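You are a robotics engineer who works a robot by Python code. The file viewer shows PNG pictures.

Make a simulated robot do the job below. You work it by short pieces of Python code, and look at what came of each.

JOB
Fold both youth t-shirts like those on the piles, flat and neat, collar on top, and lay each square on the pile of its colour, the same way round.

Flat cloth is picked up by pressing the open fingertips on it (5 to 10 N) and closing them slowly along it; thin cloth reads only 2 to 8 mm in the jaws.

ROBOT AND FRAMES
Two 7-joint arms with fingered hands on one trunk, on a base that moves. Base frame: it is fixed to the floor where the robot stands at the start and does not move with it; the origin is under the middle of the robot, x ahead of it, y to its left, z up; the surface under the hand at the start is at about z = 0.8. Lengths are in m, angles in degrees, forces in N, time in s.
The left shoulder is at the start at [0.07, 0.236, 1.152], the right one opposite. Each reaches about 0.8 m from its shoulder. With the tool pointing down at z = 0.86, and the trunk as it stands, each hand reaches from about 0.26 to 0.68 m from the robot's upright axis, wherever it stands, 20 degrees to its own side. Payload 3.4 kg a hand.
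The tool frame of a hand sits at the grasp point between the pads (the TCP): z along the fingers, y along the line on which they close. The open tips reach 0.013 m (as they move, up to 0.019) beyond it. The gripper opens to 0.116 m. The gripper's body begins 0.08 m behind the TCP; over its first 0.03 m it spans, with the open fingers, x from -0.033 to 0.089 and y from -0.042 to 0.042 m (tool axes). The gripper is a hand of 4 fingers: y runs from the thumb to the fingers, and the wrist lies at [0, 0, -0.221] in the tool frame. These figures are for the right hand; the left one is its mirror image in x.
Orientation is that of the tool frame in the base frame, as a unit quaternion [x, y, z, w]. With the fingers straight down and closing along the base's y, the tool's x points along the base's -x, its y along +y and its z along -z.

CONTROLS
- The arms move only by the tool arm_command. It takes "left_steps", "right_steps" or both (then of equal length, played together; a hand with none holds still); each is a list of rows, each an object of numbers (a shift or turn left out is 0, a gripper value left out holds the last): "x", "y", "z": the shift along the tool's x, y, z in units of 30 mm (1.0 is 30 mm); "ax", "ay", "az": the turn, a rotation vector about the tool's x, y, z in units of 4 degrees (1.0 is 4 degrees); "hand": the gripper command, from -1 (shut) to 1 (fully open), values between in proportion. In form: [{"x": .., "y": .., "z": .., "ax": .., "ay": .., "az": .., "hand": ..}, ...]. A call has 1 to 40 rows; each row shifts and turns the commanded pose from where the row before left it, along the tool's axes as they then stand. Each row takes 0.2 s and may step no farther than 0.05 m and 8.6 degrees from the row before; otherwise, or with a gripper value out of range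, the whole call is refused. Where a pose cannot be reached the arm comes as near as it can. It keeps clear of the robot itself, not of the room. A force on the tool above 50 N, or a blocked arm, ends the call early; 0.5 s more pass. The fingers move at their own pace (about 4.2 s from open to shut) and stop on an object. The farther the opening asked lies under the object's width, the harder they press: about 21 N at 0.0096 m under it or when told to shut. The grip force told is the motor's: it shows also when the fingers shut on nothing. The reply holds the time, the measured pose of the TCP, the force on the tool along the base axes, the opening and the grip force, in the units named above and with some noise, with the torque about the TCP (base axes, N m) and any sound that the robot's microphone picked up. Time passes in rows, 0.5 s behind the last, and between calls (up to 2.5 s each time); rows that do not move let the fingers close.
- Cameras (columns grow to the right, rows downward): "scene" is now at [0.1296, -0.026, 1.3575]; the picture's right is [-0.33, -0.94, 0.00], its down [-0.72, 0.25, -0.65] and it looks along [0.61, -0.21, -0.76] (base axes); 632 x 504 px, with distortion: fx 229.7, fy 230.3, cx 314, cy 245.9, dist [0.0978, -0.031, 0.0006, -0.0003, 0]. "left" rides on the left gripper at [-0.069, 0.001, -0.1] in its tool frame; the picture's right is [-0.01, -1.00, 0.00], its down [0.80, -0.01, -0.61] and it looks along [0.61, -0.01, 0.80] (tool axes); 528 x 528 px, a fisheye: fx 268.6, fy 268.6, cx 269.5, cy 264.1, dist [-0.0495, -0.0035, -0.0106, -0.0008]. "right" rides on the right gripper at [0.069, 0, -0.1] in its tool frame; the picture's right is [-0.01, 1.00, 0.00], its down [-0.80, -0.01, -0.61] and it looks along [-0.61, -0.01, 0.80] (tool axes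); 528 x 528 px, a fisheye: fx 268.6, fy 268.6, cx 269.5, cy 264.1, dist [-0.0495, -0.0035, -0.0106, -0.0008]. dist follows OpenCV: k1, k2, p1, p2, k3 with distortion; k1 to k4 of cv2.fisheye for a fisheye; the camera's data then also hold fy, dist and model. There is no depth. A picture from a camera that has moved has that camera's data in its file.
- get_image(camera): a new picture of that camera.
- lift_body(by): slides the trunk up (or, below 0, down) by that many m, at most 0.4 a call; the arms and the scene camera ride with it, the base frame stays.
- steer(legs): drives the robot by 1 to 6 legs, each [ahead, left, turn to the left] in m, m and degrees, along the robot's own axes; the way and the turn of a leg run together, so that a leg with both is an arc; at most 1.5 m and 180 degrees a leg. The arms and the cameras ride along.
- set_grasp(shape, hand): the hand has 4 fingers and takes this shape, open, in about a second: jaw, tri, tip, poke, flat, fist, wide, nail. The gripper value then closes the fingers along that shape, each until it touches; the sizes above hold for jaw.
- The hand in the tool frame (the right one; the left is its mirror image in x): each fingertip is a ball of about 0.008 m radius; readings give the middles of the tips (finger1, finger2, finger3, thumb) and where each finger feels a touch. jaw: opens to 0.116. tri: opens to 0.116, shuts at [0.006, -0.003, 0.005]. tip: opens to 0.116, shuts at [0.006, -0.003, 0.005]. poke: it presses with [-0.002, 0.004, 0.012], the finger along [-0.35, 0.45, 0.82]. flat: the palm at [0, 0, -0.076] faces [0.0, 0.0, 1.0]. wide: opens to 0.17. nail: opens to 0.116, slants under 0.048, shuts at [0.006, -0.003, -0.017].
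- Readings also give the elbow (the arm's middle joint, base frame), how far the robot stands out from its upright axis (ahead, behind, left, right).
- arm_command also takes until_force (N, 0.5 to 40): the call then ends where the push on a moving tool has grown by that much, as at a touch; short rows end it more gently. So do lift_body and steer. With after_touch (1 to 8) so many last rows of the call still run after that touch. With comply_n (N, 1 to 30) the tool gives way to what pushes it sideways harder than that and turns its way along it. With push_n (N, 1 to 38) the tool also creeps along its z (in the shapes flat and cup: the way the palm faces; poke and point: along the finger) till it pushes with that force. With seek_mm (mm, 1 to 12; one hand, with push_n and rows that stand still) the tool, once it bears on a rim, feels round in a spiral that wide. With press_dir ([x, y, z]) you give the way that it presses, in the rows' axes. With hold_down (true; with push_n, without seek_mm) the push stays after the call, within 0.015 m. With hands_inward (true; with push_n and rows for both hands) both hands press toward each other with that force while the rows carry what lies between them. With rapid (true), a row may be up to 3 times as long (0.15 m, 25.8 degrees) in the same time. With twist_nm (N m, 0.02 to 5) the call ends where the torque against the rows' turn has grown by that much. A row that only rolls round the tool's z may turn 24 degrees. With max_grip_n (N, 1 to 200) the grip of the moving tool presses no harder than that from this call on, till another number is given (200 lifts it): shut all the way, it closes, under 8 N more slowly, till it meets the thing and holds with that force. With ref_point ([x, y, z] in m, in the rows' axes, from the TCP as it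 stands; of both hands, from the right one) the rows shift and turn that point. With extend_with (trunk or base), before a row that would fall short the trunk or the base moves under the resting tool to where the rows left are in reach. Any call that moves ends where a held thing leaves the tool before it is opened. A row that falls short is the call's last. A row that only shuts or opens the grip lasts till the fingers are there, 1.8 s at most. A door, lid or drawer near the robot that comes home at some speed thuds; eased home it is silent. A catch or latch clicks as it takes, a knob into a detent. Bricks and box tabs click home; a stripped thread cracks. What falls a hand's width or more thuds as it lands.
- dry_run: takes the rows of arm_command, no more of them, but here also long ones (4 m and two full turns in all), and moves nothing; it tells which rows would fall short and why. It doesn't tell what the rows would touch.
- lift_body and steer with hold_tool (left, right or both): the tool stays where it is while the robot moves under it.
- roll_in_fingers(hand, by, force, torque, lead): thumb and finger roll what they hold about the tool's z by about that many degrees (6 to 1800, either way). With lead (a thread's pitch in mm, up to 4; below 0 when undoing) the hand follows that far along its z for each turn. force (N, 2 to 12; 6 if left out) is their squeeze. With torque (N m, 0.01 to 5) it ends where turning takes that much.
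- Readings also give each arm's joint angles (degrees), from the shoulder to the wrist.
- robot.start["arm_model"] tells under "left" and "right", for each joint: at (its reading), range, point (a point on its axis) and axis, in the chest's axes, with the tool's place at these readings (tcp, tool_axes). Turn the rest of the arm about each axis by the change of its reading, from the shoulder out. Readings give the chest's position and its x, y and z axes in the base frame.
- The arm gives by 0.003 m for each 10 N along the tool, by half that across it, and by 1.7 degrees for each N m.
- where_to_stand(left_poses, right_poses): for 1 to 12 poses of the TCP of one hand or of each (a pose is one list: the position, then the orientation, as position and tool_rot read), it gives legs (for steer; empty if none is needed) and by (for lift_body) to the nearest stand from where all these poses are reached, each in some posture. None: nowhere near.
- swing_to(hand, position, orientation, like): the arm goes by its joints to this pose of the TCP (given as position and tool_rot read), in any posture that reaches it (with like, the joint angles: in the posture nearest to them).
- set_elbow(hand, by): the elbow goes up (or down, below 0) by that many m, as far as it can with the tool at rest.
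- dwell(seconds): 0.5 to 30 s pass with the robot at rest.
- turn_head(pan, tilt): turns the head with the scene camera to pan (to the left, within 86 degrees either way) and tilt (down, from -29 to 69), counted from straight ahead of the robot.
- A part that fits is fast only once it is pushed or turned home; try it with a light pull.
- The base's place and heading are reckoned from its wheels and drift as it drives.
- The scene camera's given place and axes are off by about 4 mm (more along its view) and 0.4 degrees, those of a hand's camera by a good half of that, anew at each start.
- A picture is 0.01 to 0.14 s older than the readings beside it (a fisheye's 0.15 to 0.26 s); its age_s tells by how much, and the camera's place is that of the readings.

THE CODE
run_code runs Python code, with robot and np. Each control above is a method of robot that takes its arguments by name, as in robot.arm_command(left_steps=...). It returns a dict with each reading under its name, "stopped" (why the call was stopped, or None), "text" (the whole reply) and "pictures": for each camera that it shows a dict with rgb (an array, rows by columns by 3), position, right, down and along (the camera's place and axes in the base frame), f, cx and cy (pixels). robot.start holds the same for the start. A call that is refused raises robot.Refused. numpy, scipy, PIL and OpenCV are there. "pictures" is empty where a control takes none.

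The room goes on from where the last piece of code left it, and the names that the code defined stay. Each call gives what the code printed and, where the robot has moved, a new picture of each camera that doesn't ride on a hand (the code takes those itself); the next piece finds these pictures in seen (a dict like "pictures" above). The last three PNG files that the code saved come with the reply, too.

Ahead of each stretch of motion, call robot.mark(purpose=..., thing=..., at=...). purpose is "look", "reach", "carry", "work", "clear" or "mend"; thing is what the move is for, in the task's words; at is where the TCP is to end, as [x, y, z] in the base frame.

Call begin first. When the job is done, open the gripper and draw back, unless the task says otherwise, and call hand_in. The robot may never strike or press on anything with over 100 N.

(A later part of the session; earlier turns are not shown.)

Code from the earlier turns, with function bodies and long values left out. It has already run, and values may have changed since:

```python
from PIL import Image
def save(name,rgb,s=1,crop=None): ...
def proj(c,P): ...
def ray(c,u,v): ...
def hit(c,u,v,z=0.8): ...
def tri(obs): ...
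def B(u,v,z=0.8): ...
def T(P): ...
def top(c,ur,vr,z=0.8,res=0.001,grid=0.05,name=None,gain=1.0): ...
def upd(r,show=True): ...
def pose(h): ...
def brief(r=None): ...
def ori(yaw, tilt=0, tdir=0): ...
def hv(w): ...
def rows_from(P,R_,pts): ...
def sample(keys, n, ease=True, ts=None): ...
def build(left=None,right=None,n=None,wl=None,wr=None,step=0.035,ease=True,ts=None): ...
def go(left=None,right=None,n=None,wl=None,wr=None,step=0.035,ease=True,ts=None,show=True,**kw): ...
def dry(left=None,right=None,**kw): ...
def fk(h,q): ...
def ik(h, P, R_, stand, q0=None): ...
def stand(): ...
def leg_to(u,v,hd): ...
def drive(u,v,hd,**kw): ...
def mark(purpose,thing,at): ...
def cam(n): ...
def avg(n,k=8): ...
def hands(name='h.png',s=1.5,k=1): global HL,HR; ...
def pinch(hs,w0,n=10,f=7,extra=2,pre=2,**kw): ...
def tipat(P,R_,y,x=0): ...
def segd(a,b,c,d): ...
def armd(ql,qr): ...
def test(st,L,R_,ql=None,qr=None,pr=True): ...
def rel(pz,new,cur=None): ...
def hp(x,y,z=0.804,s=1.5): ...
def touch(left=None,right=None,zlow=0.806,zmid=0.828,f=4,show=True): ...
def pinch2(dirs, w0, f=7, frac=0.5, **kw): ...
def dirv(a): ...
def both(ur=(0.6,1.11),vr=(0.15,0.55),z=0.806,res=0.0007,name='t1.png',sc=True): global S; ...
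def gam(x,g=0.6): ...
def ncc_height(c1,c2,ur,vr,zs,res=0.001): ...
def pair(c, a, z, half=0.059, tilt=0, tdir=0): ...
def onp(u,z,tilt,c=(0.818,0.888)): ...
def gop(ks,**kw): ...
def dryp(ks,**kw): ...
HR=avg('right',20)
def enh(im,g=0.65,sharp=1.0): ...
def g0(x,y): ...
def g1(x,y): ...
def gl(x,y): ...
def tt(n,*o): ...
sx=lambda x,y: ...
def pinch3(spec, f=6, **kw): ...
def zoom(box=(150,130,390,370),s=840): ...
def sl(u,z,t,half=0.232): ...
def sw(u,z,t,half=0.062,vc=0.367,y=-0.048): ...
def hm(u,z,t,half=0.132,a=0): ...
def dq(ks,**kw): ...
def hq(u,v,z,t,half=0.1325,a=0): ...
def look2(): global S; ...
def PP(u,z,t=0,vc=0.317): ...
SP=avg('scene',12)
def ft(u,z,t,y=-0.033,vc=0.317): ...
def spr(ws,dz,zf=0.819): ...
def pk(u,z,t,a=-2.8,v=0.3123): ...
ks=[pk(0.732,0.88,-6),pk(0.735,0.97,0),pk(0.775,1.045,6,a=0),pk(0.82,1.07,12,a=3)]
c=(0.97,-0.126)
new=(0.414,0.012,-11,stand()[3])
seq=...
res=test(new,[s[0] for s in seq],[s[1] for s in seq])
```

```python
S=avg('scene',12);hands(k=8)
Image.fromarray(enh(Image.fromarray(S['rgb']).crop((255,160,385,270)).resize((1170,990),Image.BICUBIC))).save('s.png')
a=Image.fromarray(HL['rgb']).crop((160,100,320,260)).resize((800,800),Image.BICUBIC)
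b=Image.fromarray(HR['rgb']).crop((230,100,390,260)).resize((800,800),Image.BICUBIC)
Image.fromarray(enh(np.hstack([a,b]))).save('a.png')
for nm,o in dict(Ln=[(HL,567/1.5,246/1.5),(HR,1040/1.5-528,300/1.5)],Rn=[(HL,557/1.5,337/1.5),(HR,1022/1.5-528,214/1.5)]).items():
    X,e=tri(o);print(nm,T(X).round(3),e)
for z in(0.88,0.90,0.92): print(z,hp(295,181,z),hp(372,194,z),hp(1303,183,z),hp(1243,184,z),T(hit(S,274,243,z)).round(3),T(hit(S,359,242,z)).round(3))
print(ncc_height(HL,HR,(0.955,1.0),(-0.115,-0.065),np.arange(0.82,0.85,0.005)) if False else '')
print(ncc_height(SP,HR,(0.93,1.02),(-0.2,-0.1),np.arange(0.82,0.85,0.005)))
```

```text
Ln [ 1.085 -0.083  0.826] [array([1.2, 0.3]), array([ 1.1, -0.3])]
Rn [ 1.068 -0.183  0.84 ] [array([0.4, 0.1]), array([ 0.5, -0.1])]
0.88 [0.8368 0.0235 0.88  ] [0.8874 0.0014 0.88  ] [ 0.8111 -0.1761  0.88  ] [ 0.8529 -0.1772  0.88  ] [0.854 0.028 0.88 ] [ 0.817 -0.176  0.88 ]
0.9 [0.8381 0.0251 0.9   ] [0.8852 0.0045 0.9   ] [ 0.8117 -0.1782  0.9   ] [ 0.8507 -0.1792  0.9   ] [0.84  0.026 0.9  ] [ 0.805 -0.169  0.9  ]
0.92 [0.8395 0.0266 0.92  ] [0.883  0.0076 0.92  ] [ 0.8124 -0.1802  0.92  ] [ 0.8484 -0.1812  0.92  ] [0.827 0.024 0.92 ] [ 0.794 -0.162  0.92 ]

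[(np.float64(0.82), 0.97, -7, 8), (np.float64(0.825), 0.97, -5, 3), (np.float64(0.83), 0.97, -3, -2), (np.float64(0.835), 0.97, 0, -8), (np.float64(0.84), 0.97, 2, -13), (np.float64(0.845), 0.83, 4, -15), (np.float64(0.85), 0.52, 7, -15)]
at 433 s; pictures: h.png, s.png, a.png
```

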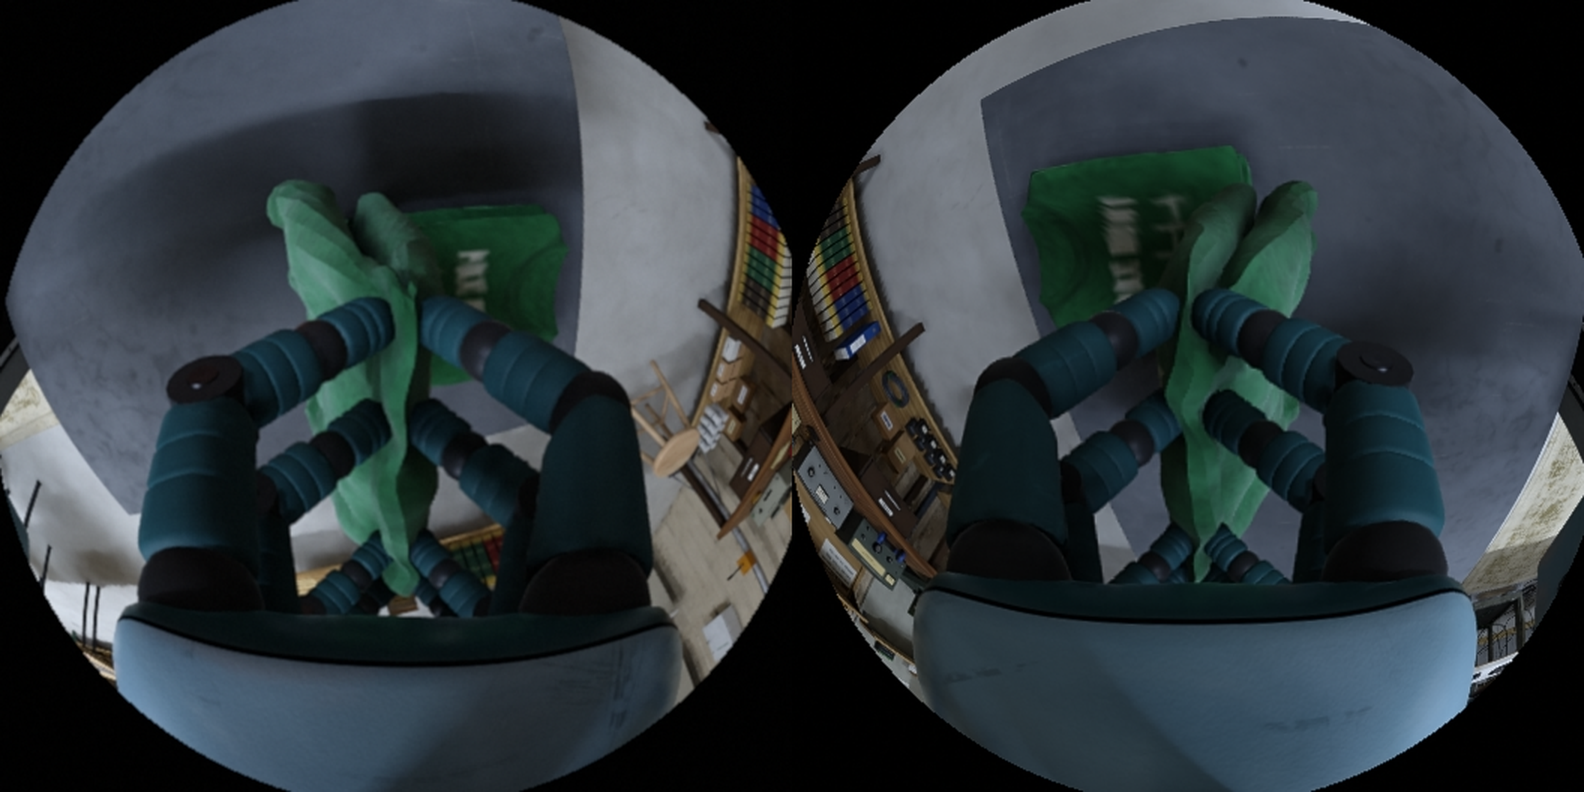

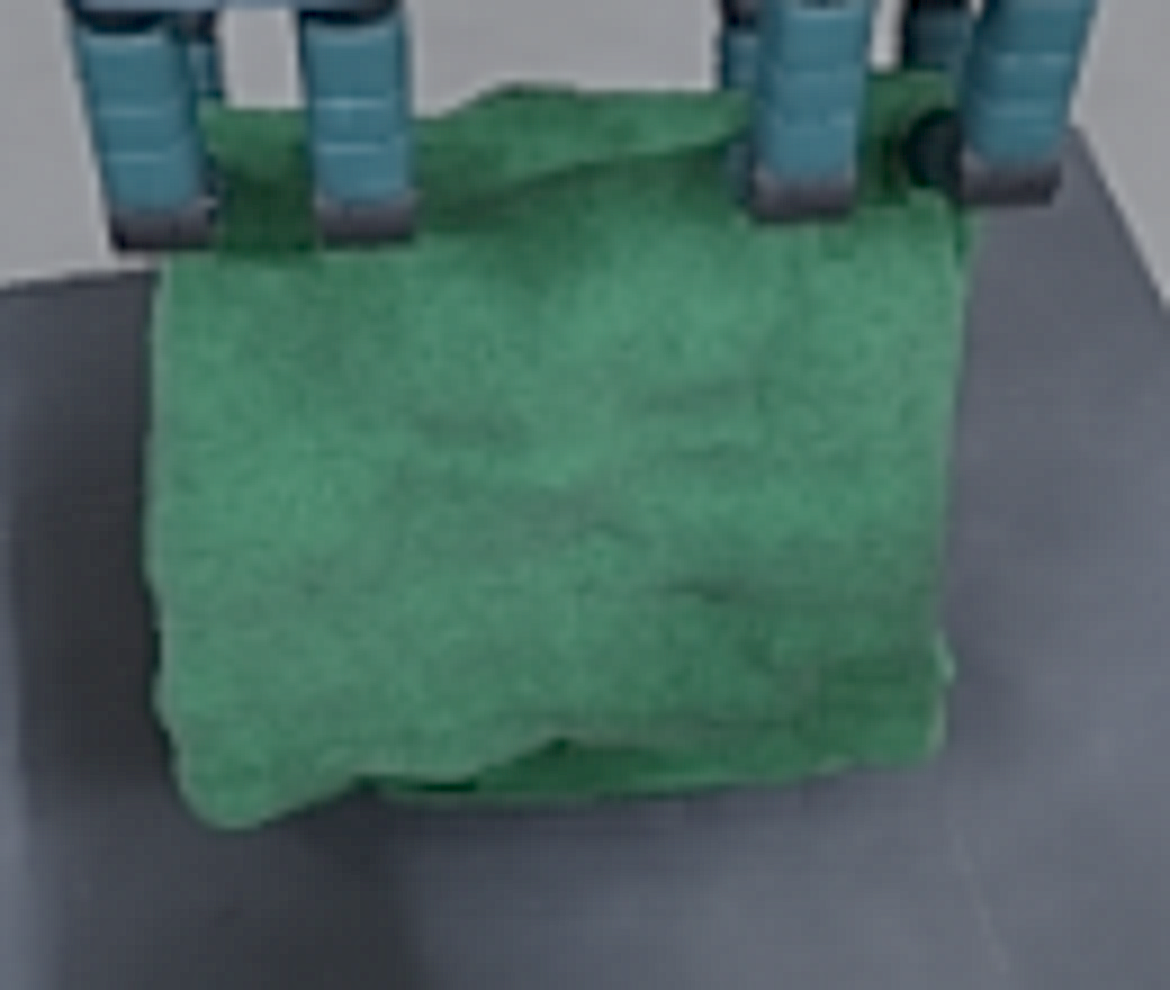

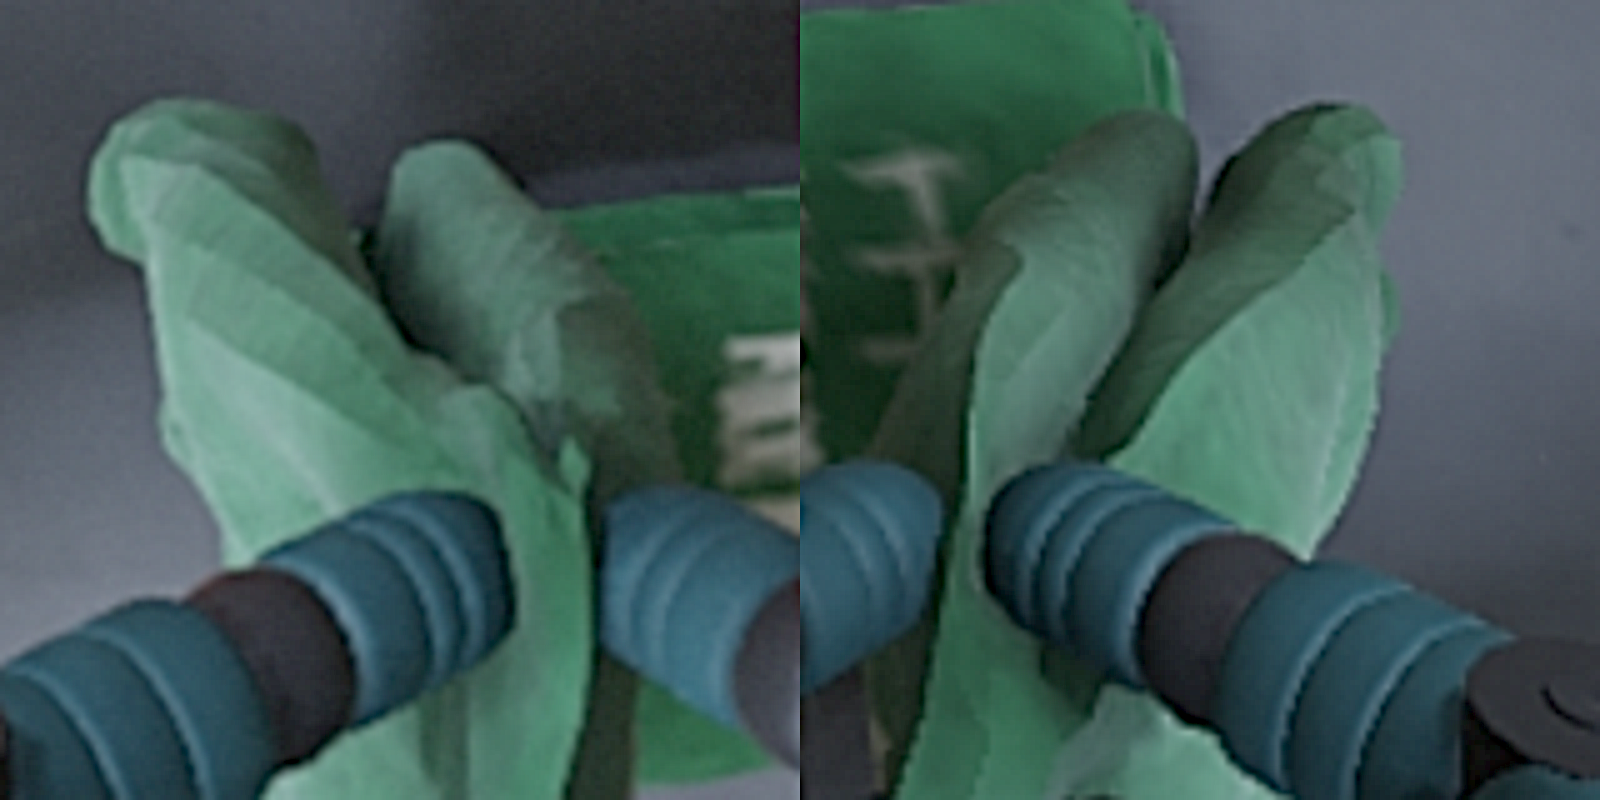

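```python
AP=-3.5;c=(0.968,-0.127)
def onq(u,z,t,c_=None): 
    c_=c_ or c;return pair((u,c_[1]+(u-c_[0])*np.tan(np.radians(AP))),AP,z,half=0.0585,tilt=t)
ks=[onq(0.99,1.072,22),onq(1.106,1.054,34)]
def lookp():
    global S
    hands(k=5);S=avg('scene',8)
    Image.fromarray(enh(Image.fromarray(S['rgb']).crop((255,130,385,270)).resize((910,980),Image.BICUBIC))).save('s.png')
    both((0.80,1.16),(-0.28,0.03),z=0.84,res=0.0006,sc=False);zoom((130,70,430,370))
if dq(ks,step=0.025):
    mark('carry','folded green t-shirt',onq(0.879,0.863,32)[0][0])
    gop(ks,step=0.025);lookp()
```

```text
every row is in reach

t=436.4 stop=None 
 l T=[ 1.1098 -0.0764  1.054 ] zdir=[ 0.56 -0.03 -0.83] ydir=[-0.83  0.05 -0.56] w=0.0124 g=11.9 F=[-0.3 -2.7 -0.6] q=[ 100    3  -91   49 -110   76   56]
 r T=[ 1.1017 -0.1925  1.0549] zdir=[ 0.56 -0.03 -0.83] ydir=[-0.83  0.05 -0.56] w=0.0097 g=11.8 F=[ 0.7 -0.5  0.1] q=[  97   12  -85   53 -108   70   36]
 base T=[0.416 0.014] hd=-10.8 chestz=1.159
  >left joints allow a turn about the tool's z of: [220.0, -120.0]
  >right joints allow a turn about the tool's z of: [140.0, -200.0]
at 437 s; pictures: scene, s.png, t1.png, a.png
```

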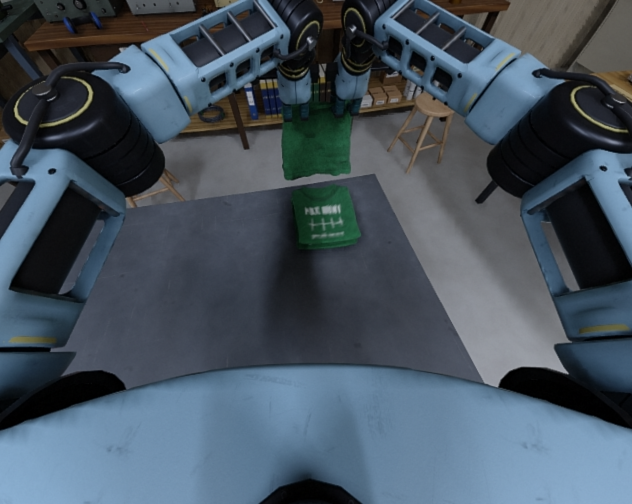

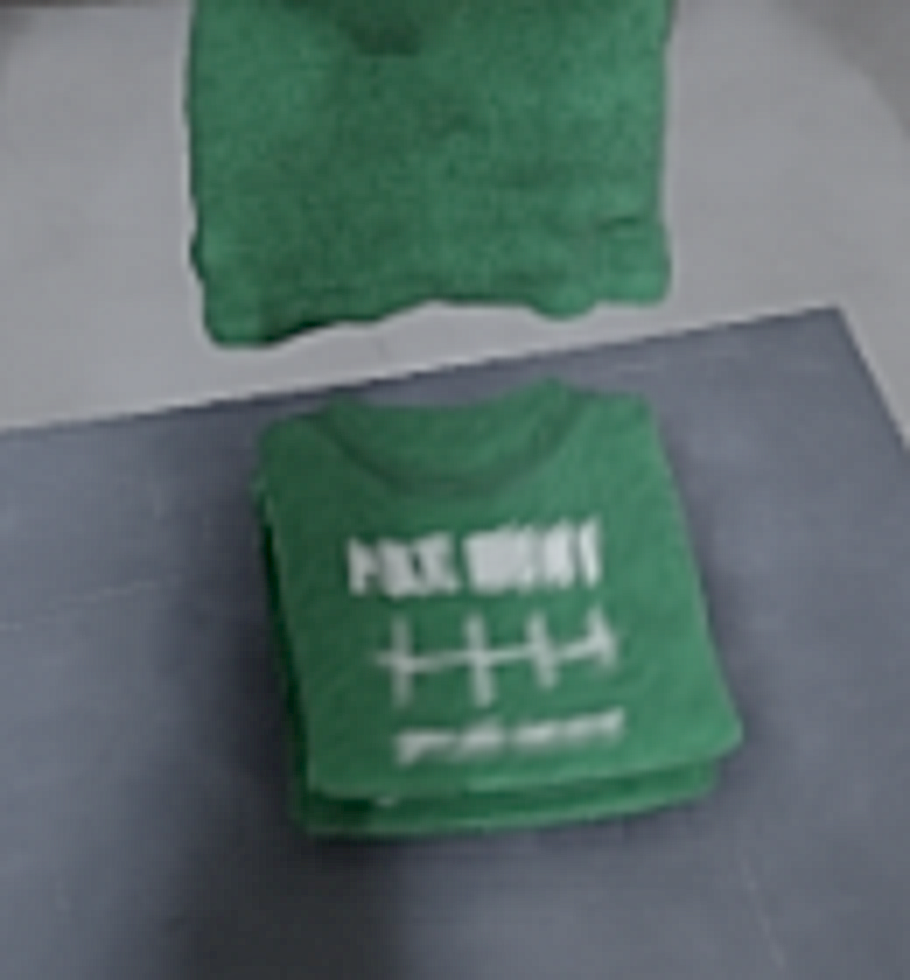

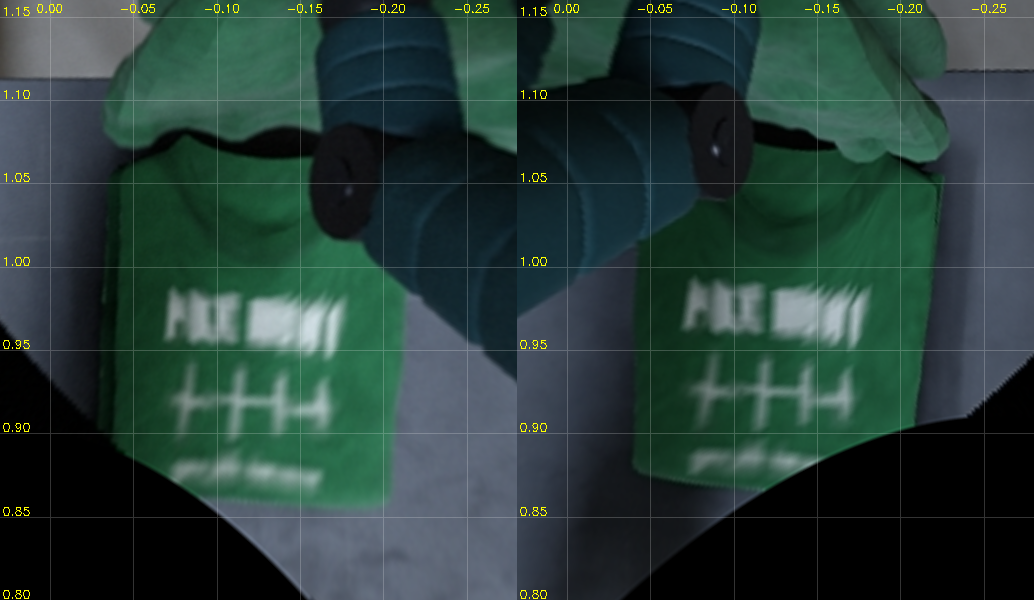

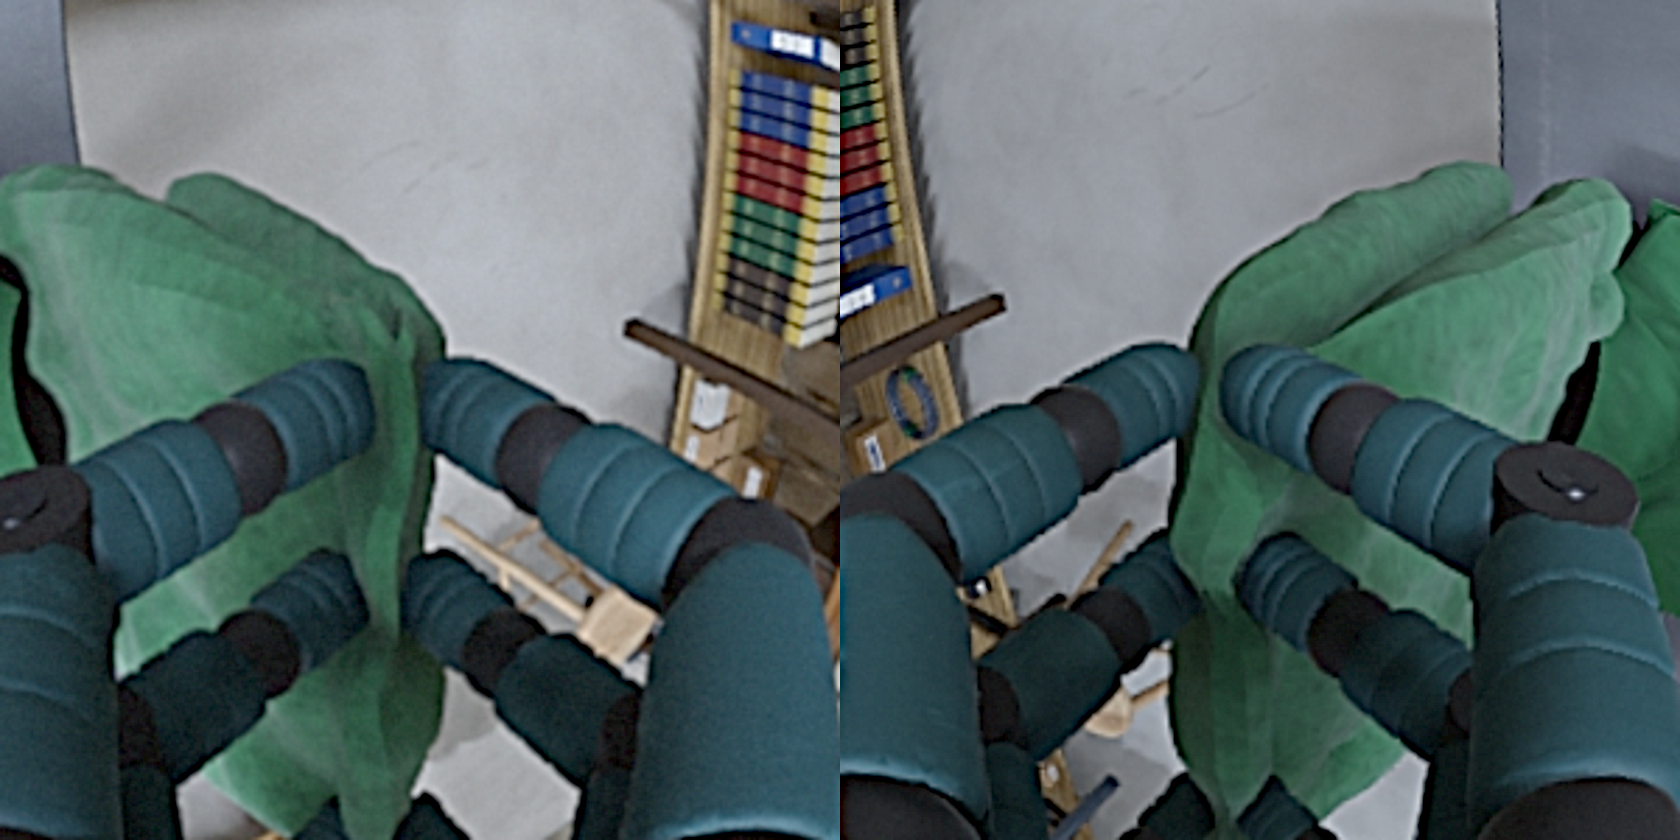

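```python
def atu(c_,x,y,u):
    d=ray(c_,x,y);p=c_['position'];return T(p+d*(u-T(p)[0])/T(d)[0])
for nm,(x,y),u in[('L',(235,345),1.075),('mid',(450,303),1.085),('R2',(560,315),1.063),('R',(640,303),1.065)]:
    print(nm,atu(S,255+x/7-0.4,130+y/7-0.4,u).round(3))
X,e=tri([(S,255+235/7-0.4,130+345/7-0.4),(HL,*proj(HL,B(1.072,-0.055,0.84)))]);print(T(X).round(3),e)
X,e=tri([(S,255+640/7-0.4,130+303/7-0.4),(HR,*proj(HR,B(1.063,-0.212,0.84)))]);print(T(X).round(3),e)
X,e=tri([(S,255+560/7-0.4,130+315/7-0.4),(HR,*proj(HR,B(1.063,-0.178,0.84)))]);print(T(X).round(3),e)
top(S,(0.80,1.13),(-0.28,0.03),z=0.833,res=0.0005,grid=0.02,name='t1.png');
```

```text
L [ 1.075 -0.036  0.874]
mid [ 1.085 -0.131  0.872]
R2 [ 1.063 -0.175  0.877]
R [ 1.065 -0.211  0.875]
[ 1.069 -0.042  0.88 ] [array([ 1.9, -0.7]), array([-1.9, -5.6])]
[ 1.063 -0.214  0.875] [array([1.3, 0.5]), array([-2.2,  3.1])]
[ 1.064 -0.181  0.872] [array([1.9, 0.9]), array([-3.6,  4.4])]
at 437 s; pictures: t1.png
```

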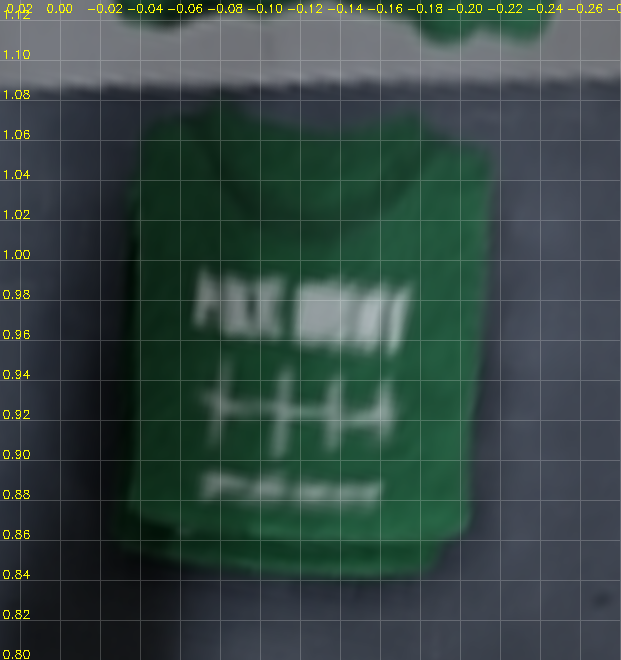

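```python
ks=[onq(1.108,1.018,34),onq(1.068,1.004,33),onq(1.005,0.985,31)]
if dq(ks,step=0.015):
    gop(ks,step=0.015);lookp()
```

```text
every row is in reach

t=441.1 stop=None 
 l T=[ 1.0071 -0.07    0.9856] zdir=[ 0.51 -0.04 -0.86] ydir=[-0.86  0.05 -0.51] w=0.0124 g=11.8 F=[ 0.1 -2.3 -0.2] q=[  96   17  -94   85 -115   80   78]
 r T=[ 1.0012 -0.1884  0.9846] zdir=[ 0.52 -0.03 -0.86] ydir=[-0.85  0.05 -0.52] w=0.0100 g=11.4 F=[ 2.  -0.1  0.6] q=[  92   30  -89   91 -114   74   56]
 base T=[0.416 0.014] hd=-10.8 chestz=1.159
  >left joints allow a turn about the tool's z of: [250.0, -120.0]
  >right joints allow a turn about the tool's z of: [120.0, -230.0]
at 441 s; pictures: scene, s.png, t1.png, a.png
```

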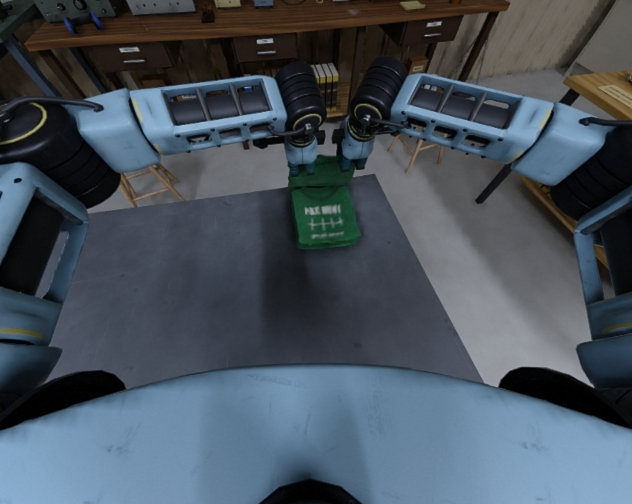

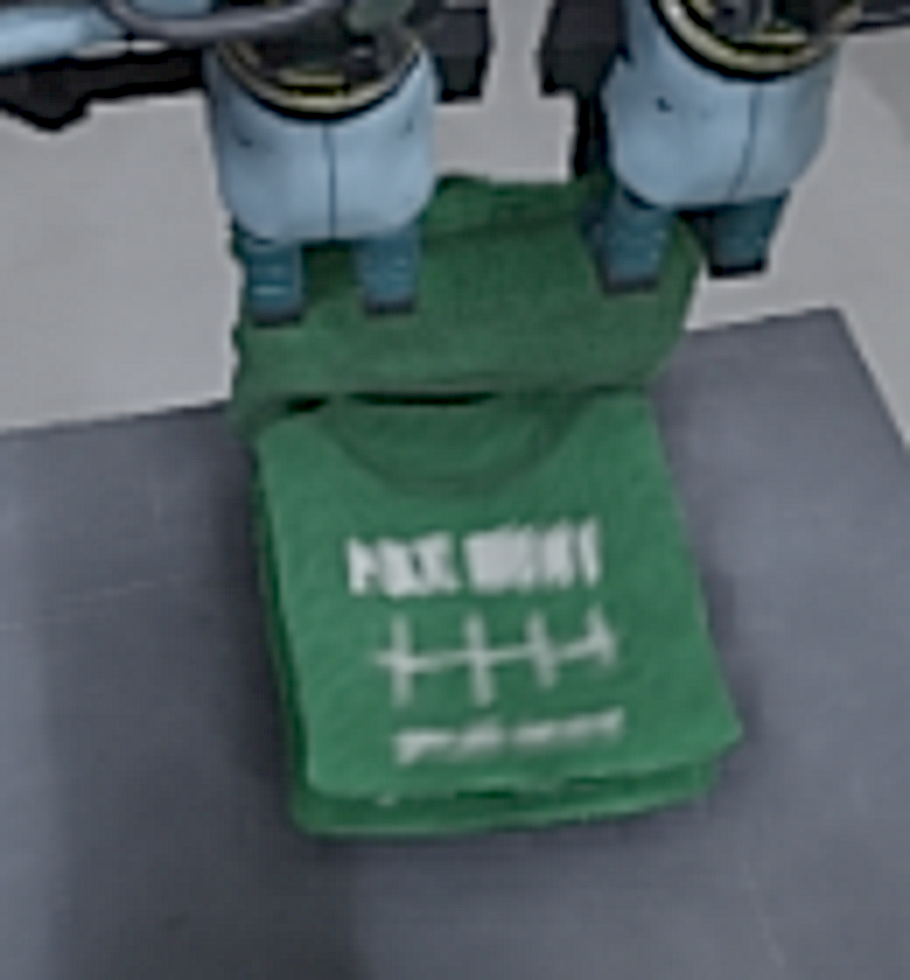

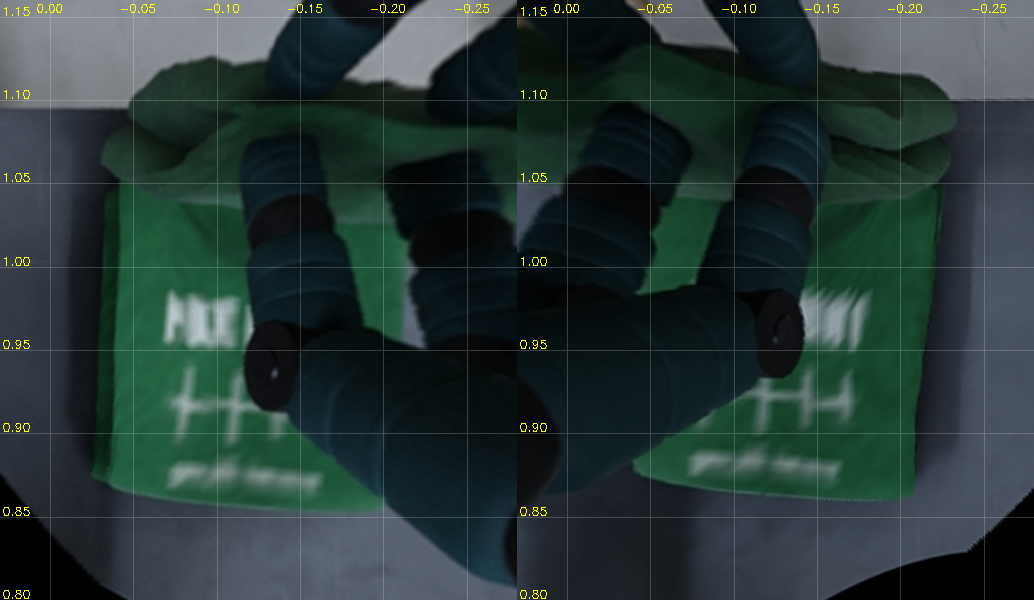

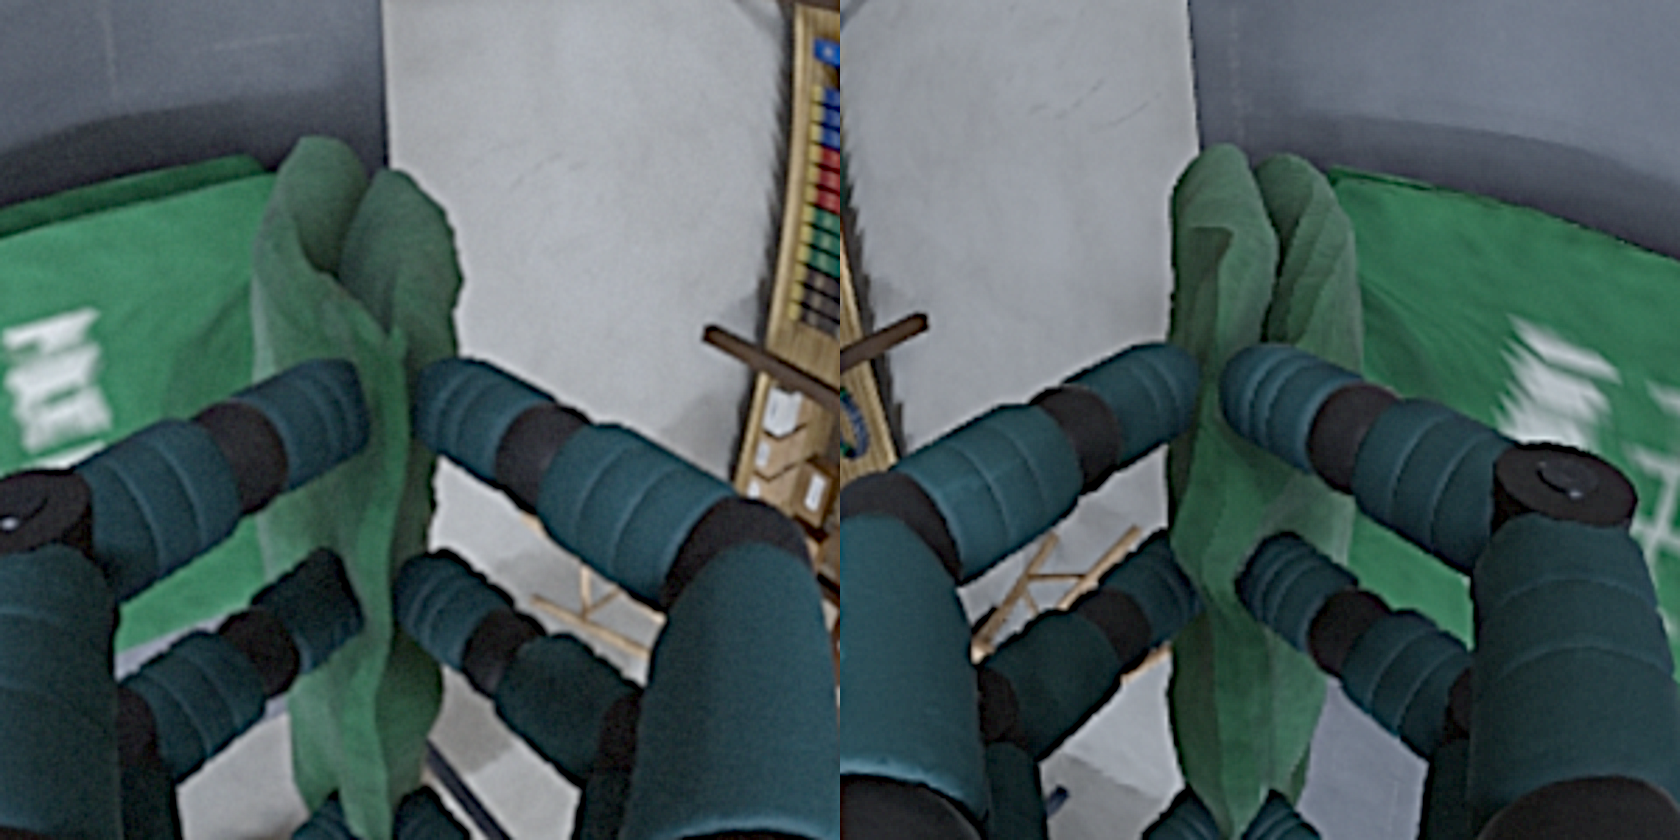

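```python
c=(0.968,-0.1245)
ks=[onq(0.951,0.952,31),onq(0.912,0.908,31),onq(0.888,0.874,32)]
if dq(ks,step=0.015):
    gop(ks,step=0.015);lookp()
    both((0.80,1.14),(-0.28,0.03),z=0.85,res=0.0006,sc=True)
```

```text
every row is in reach

t=444.5 stop=None 
 l T=[ 0.8917 -0.0614  0.8738] zdir=[ 0.53 -0.03 -0.85] ydir=[-0.85  0.06 -0.53] w=0.0124 g=12.2 F=[ 0.9 -2.2  0.1] q=[  87   18 -104  108 -130   83  104]
 r T=[ 0.8843 -0.1782  0.8741] zdir=[ 0.53 -0.03 -0.85] ydir=[-0.85  0.05 -0.53] w=0.0100 g=11.8 F=[ 1.  -0.2  1.2] q=[  81   43  -99  119 -135   71   79]
 base T=[0.416 0.014] hd=-10.8 chestz=1.160
  >left joints allow a turn about the tool's z of: [290.0, -100.0]
  >right joints allow a turn about the tool's z of: [130.0, -280.0]
at 445 s; pictures: scene, s.png, a.png, t1.png
```

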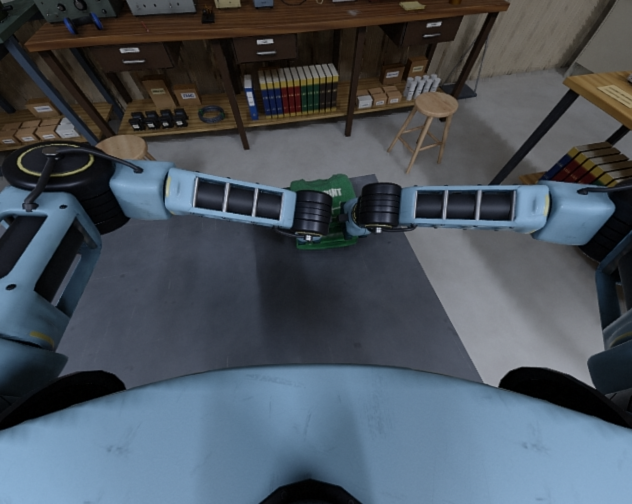

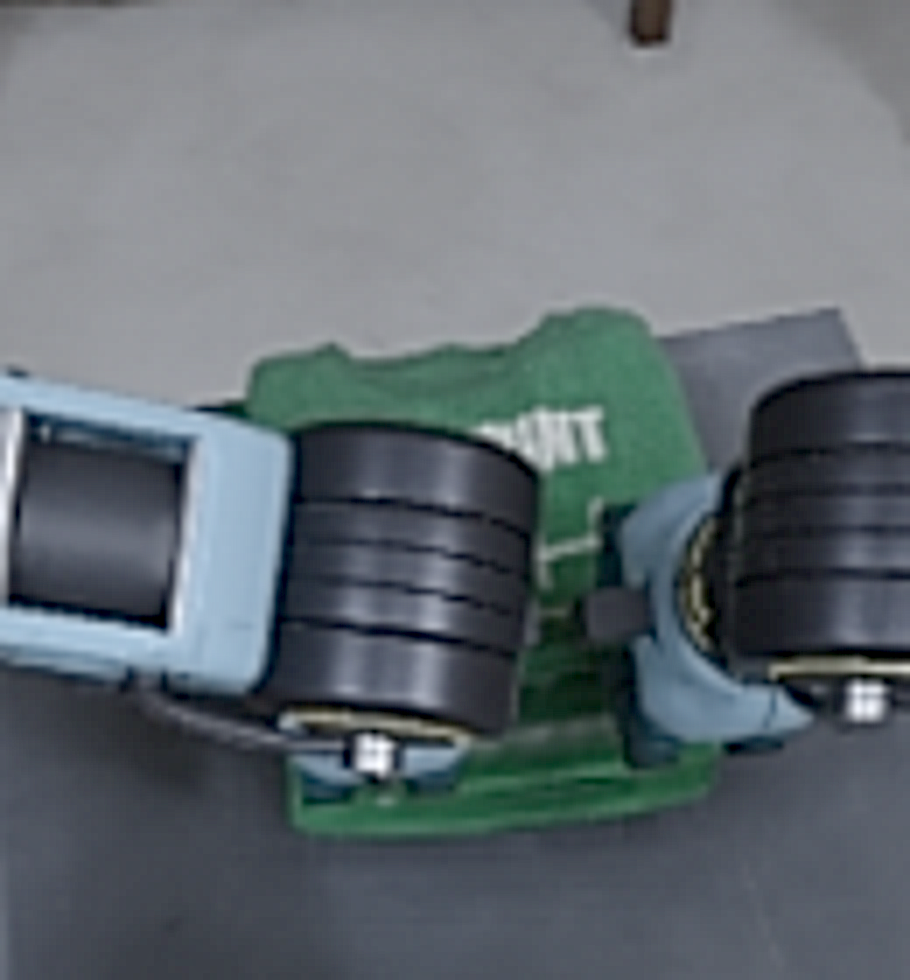

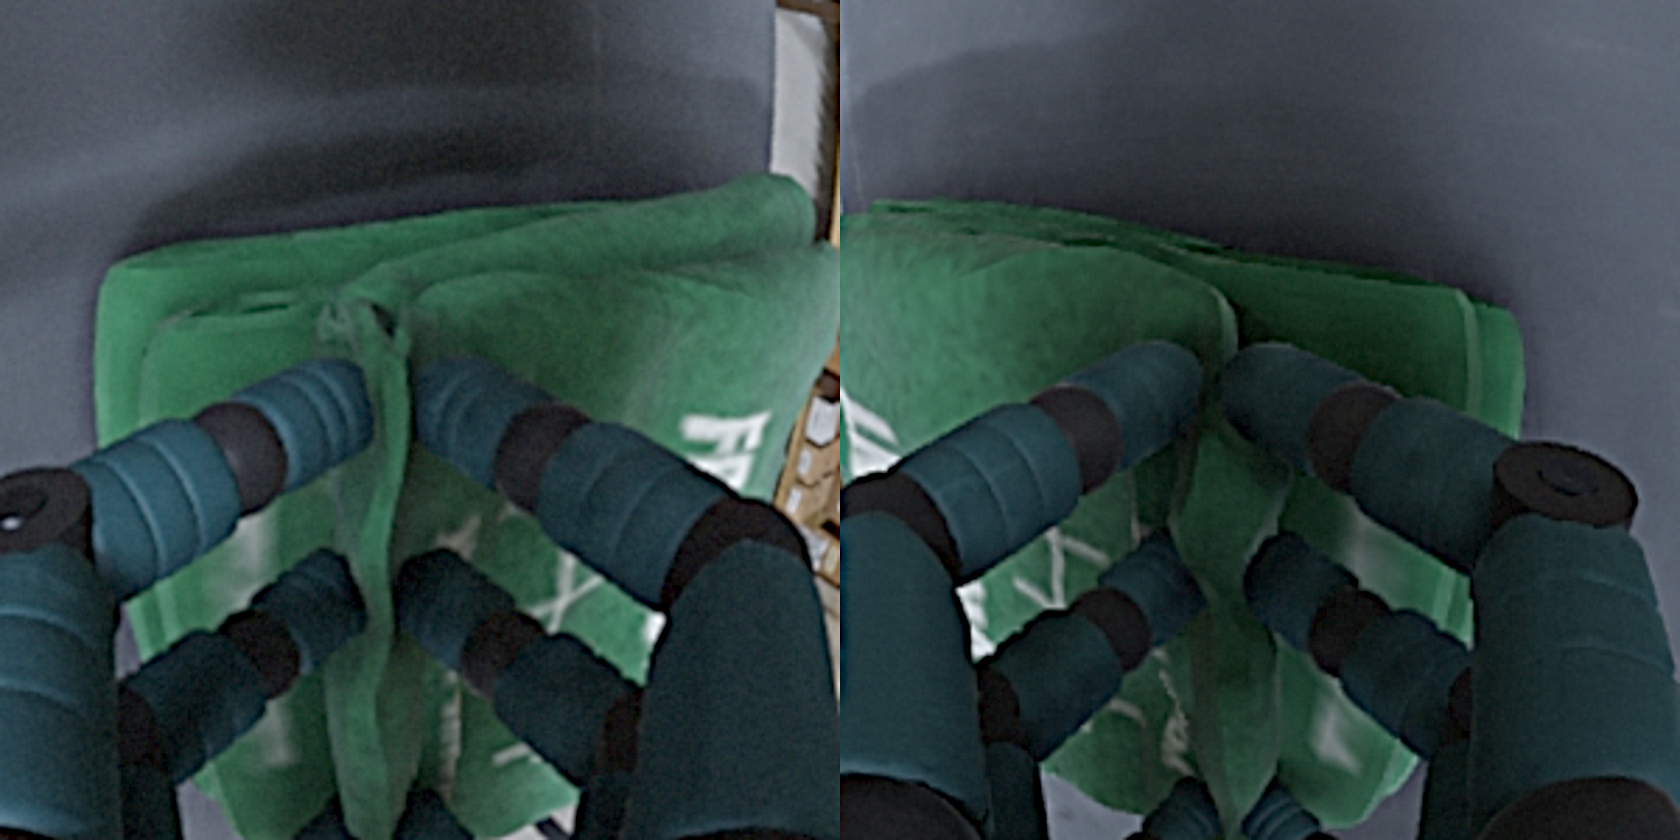

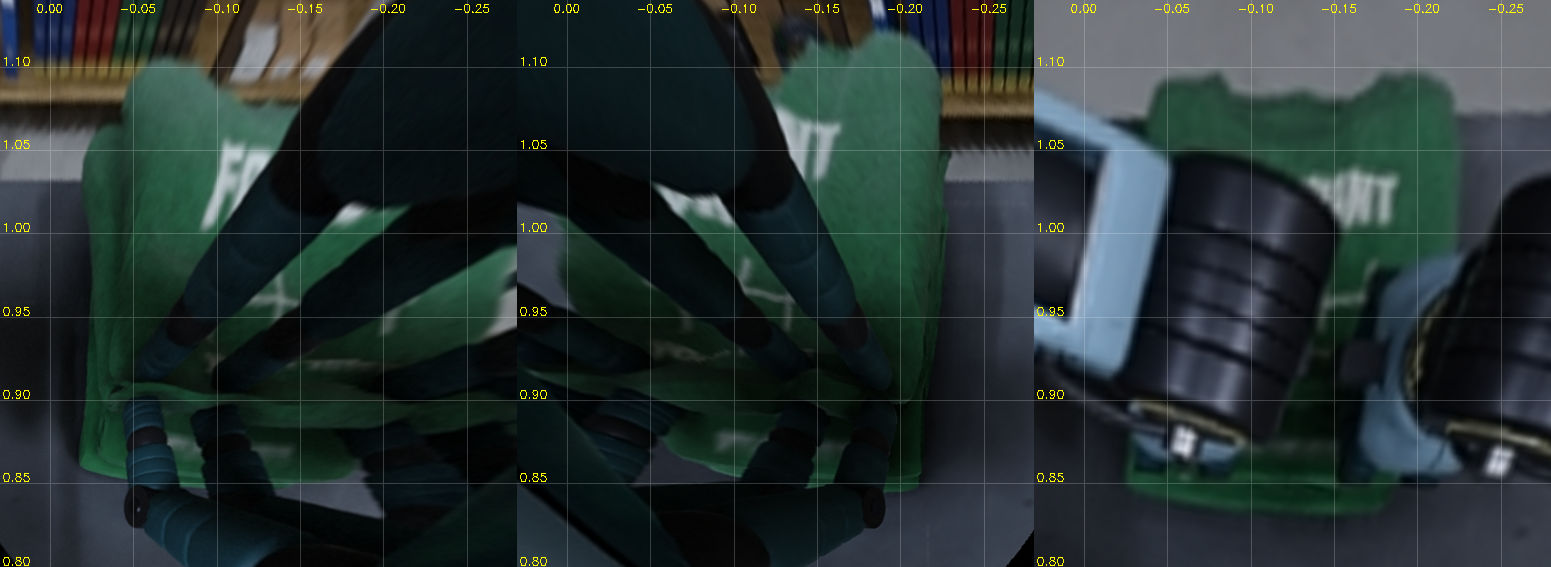

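```python
for nm,H,pa,pb in[('Lsh',HL,(1.103,-0.065),(1.093,-0.058)),('Rsh',HR,(1.121,-0.195),(1.097,-0.197)),('F',HL,(1.054,-0.104),None),('T',HR,(1.067,-0.162),(1.035,-0.187))]:
    if pb is None: continue
    X,e=tri([(H,*proj(H,B(*pa,0.85))),(S,*proj(S,B(*pb,0.85)))]);print(nm,T(X).round(3),e)
```

```text
Lsh [ 1.082 -0.058  0.859] [array([ 0.6, -0.7]), array([0.3, 0.1])]
Rsh [ 1.092 -0.197  0.858] [array([2.7, 1.3]), array([ 0.7, -1. ])]
T [ 1.013 -0.18   0.873] [array([1.2, 0.4]), array([ 0.2, -0.3])]
at 445 s; pictures: none, as the robot has not moved
```

```python
ks=[pair((0.879,-0.119),-4,0.867,half=0.0585,tilt=32),pair((0.870,-0.1185),-4.5,0.862,half=0.0585,tilt=33)]
if dq(ks,step=0.008):
    gop(ks,step=0.008);lookp()
    both((0.80,1.14),(-0.28,0.03),z=0.858,res=0.0006,sc=True)
```

```text
every row is in reach

t=446.5 stop=None 
 l T=[ 0.8747 -0.0598  0.8619] zdir=[ 0.54 -0.04 -0.84] ydir=[-0.84  0.06 -0.55] w=0.0124 g=12.3 F=[ 0.9 -2.5  1.1] q=[  86   18 -106  111 -133   84  108]
 r T=[ 0.8656 -0.1764  0.8618] zdir=[ 0.54 -0.05 -0.84] ydir=[-0.84  0.06 -0.55] w=0.0100 g=12.0 F=[ 2.  -0.1  2.1] q=[  80   43 -102  122 -140   73   84]
 base T=[0.416 0.014] hd=-10.8 chestz=1.159
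  >left joints allow a turn about the tool's z of: [300.0, -90.0]
  >right joints allow a turn about the tool's z of: [120.0, -290.0]
at 447 s; pictures: scene, s.png, a.png, t1.png
```

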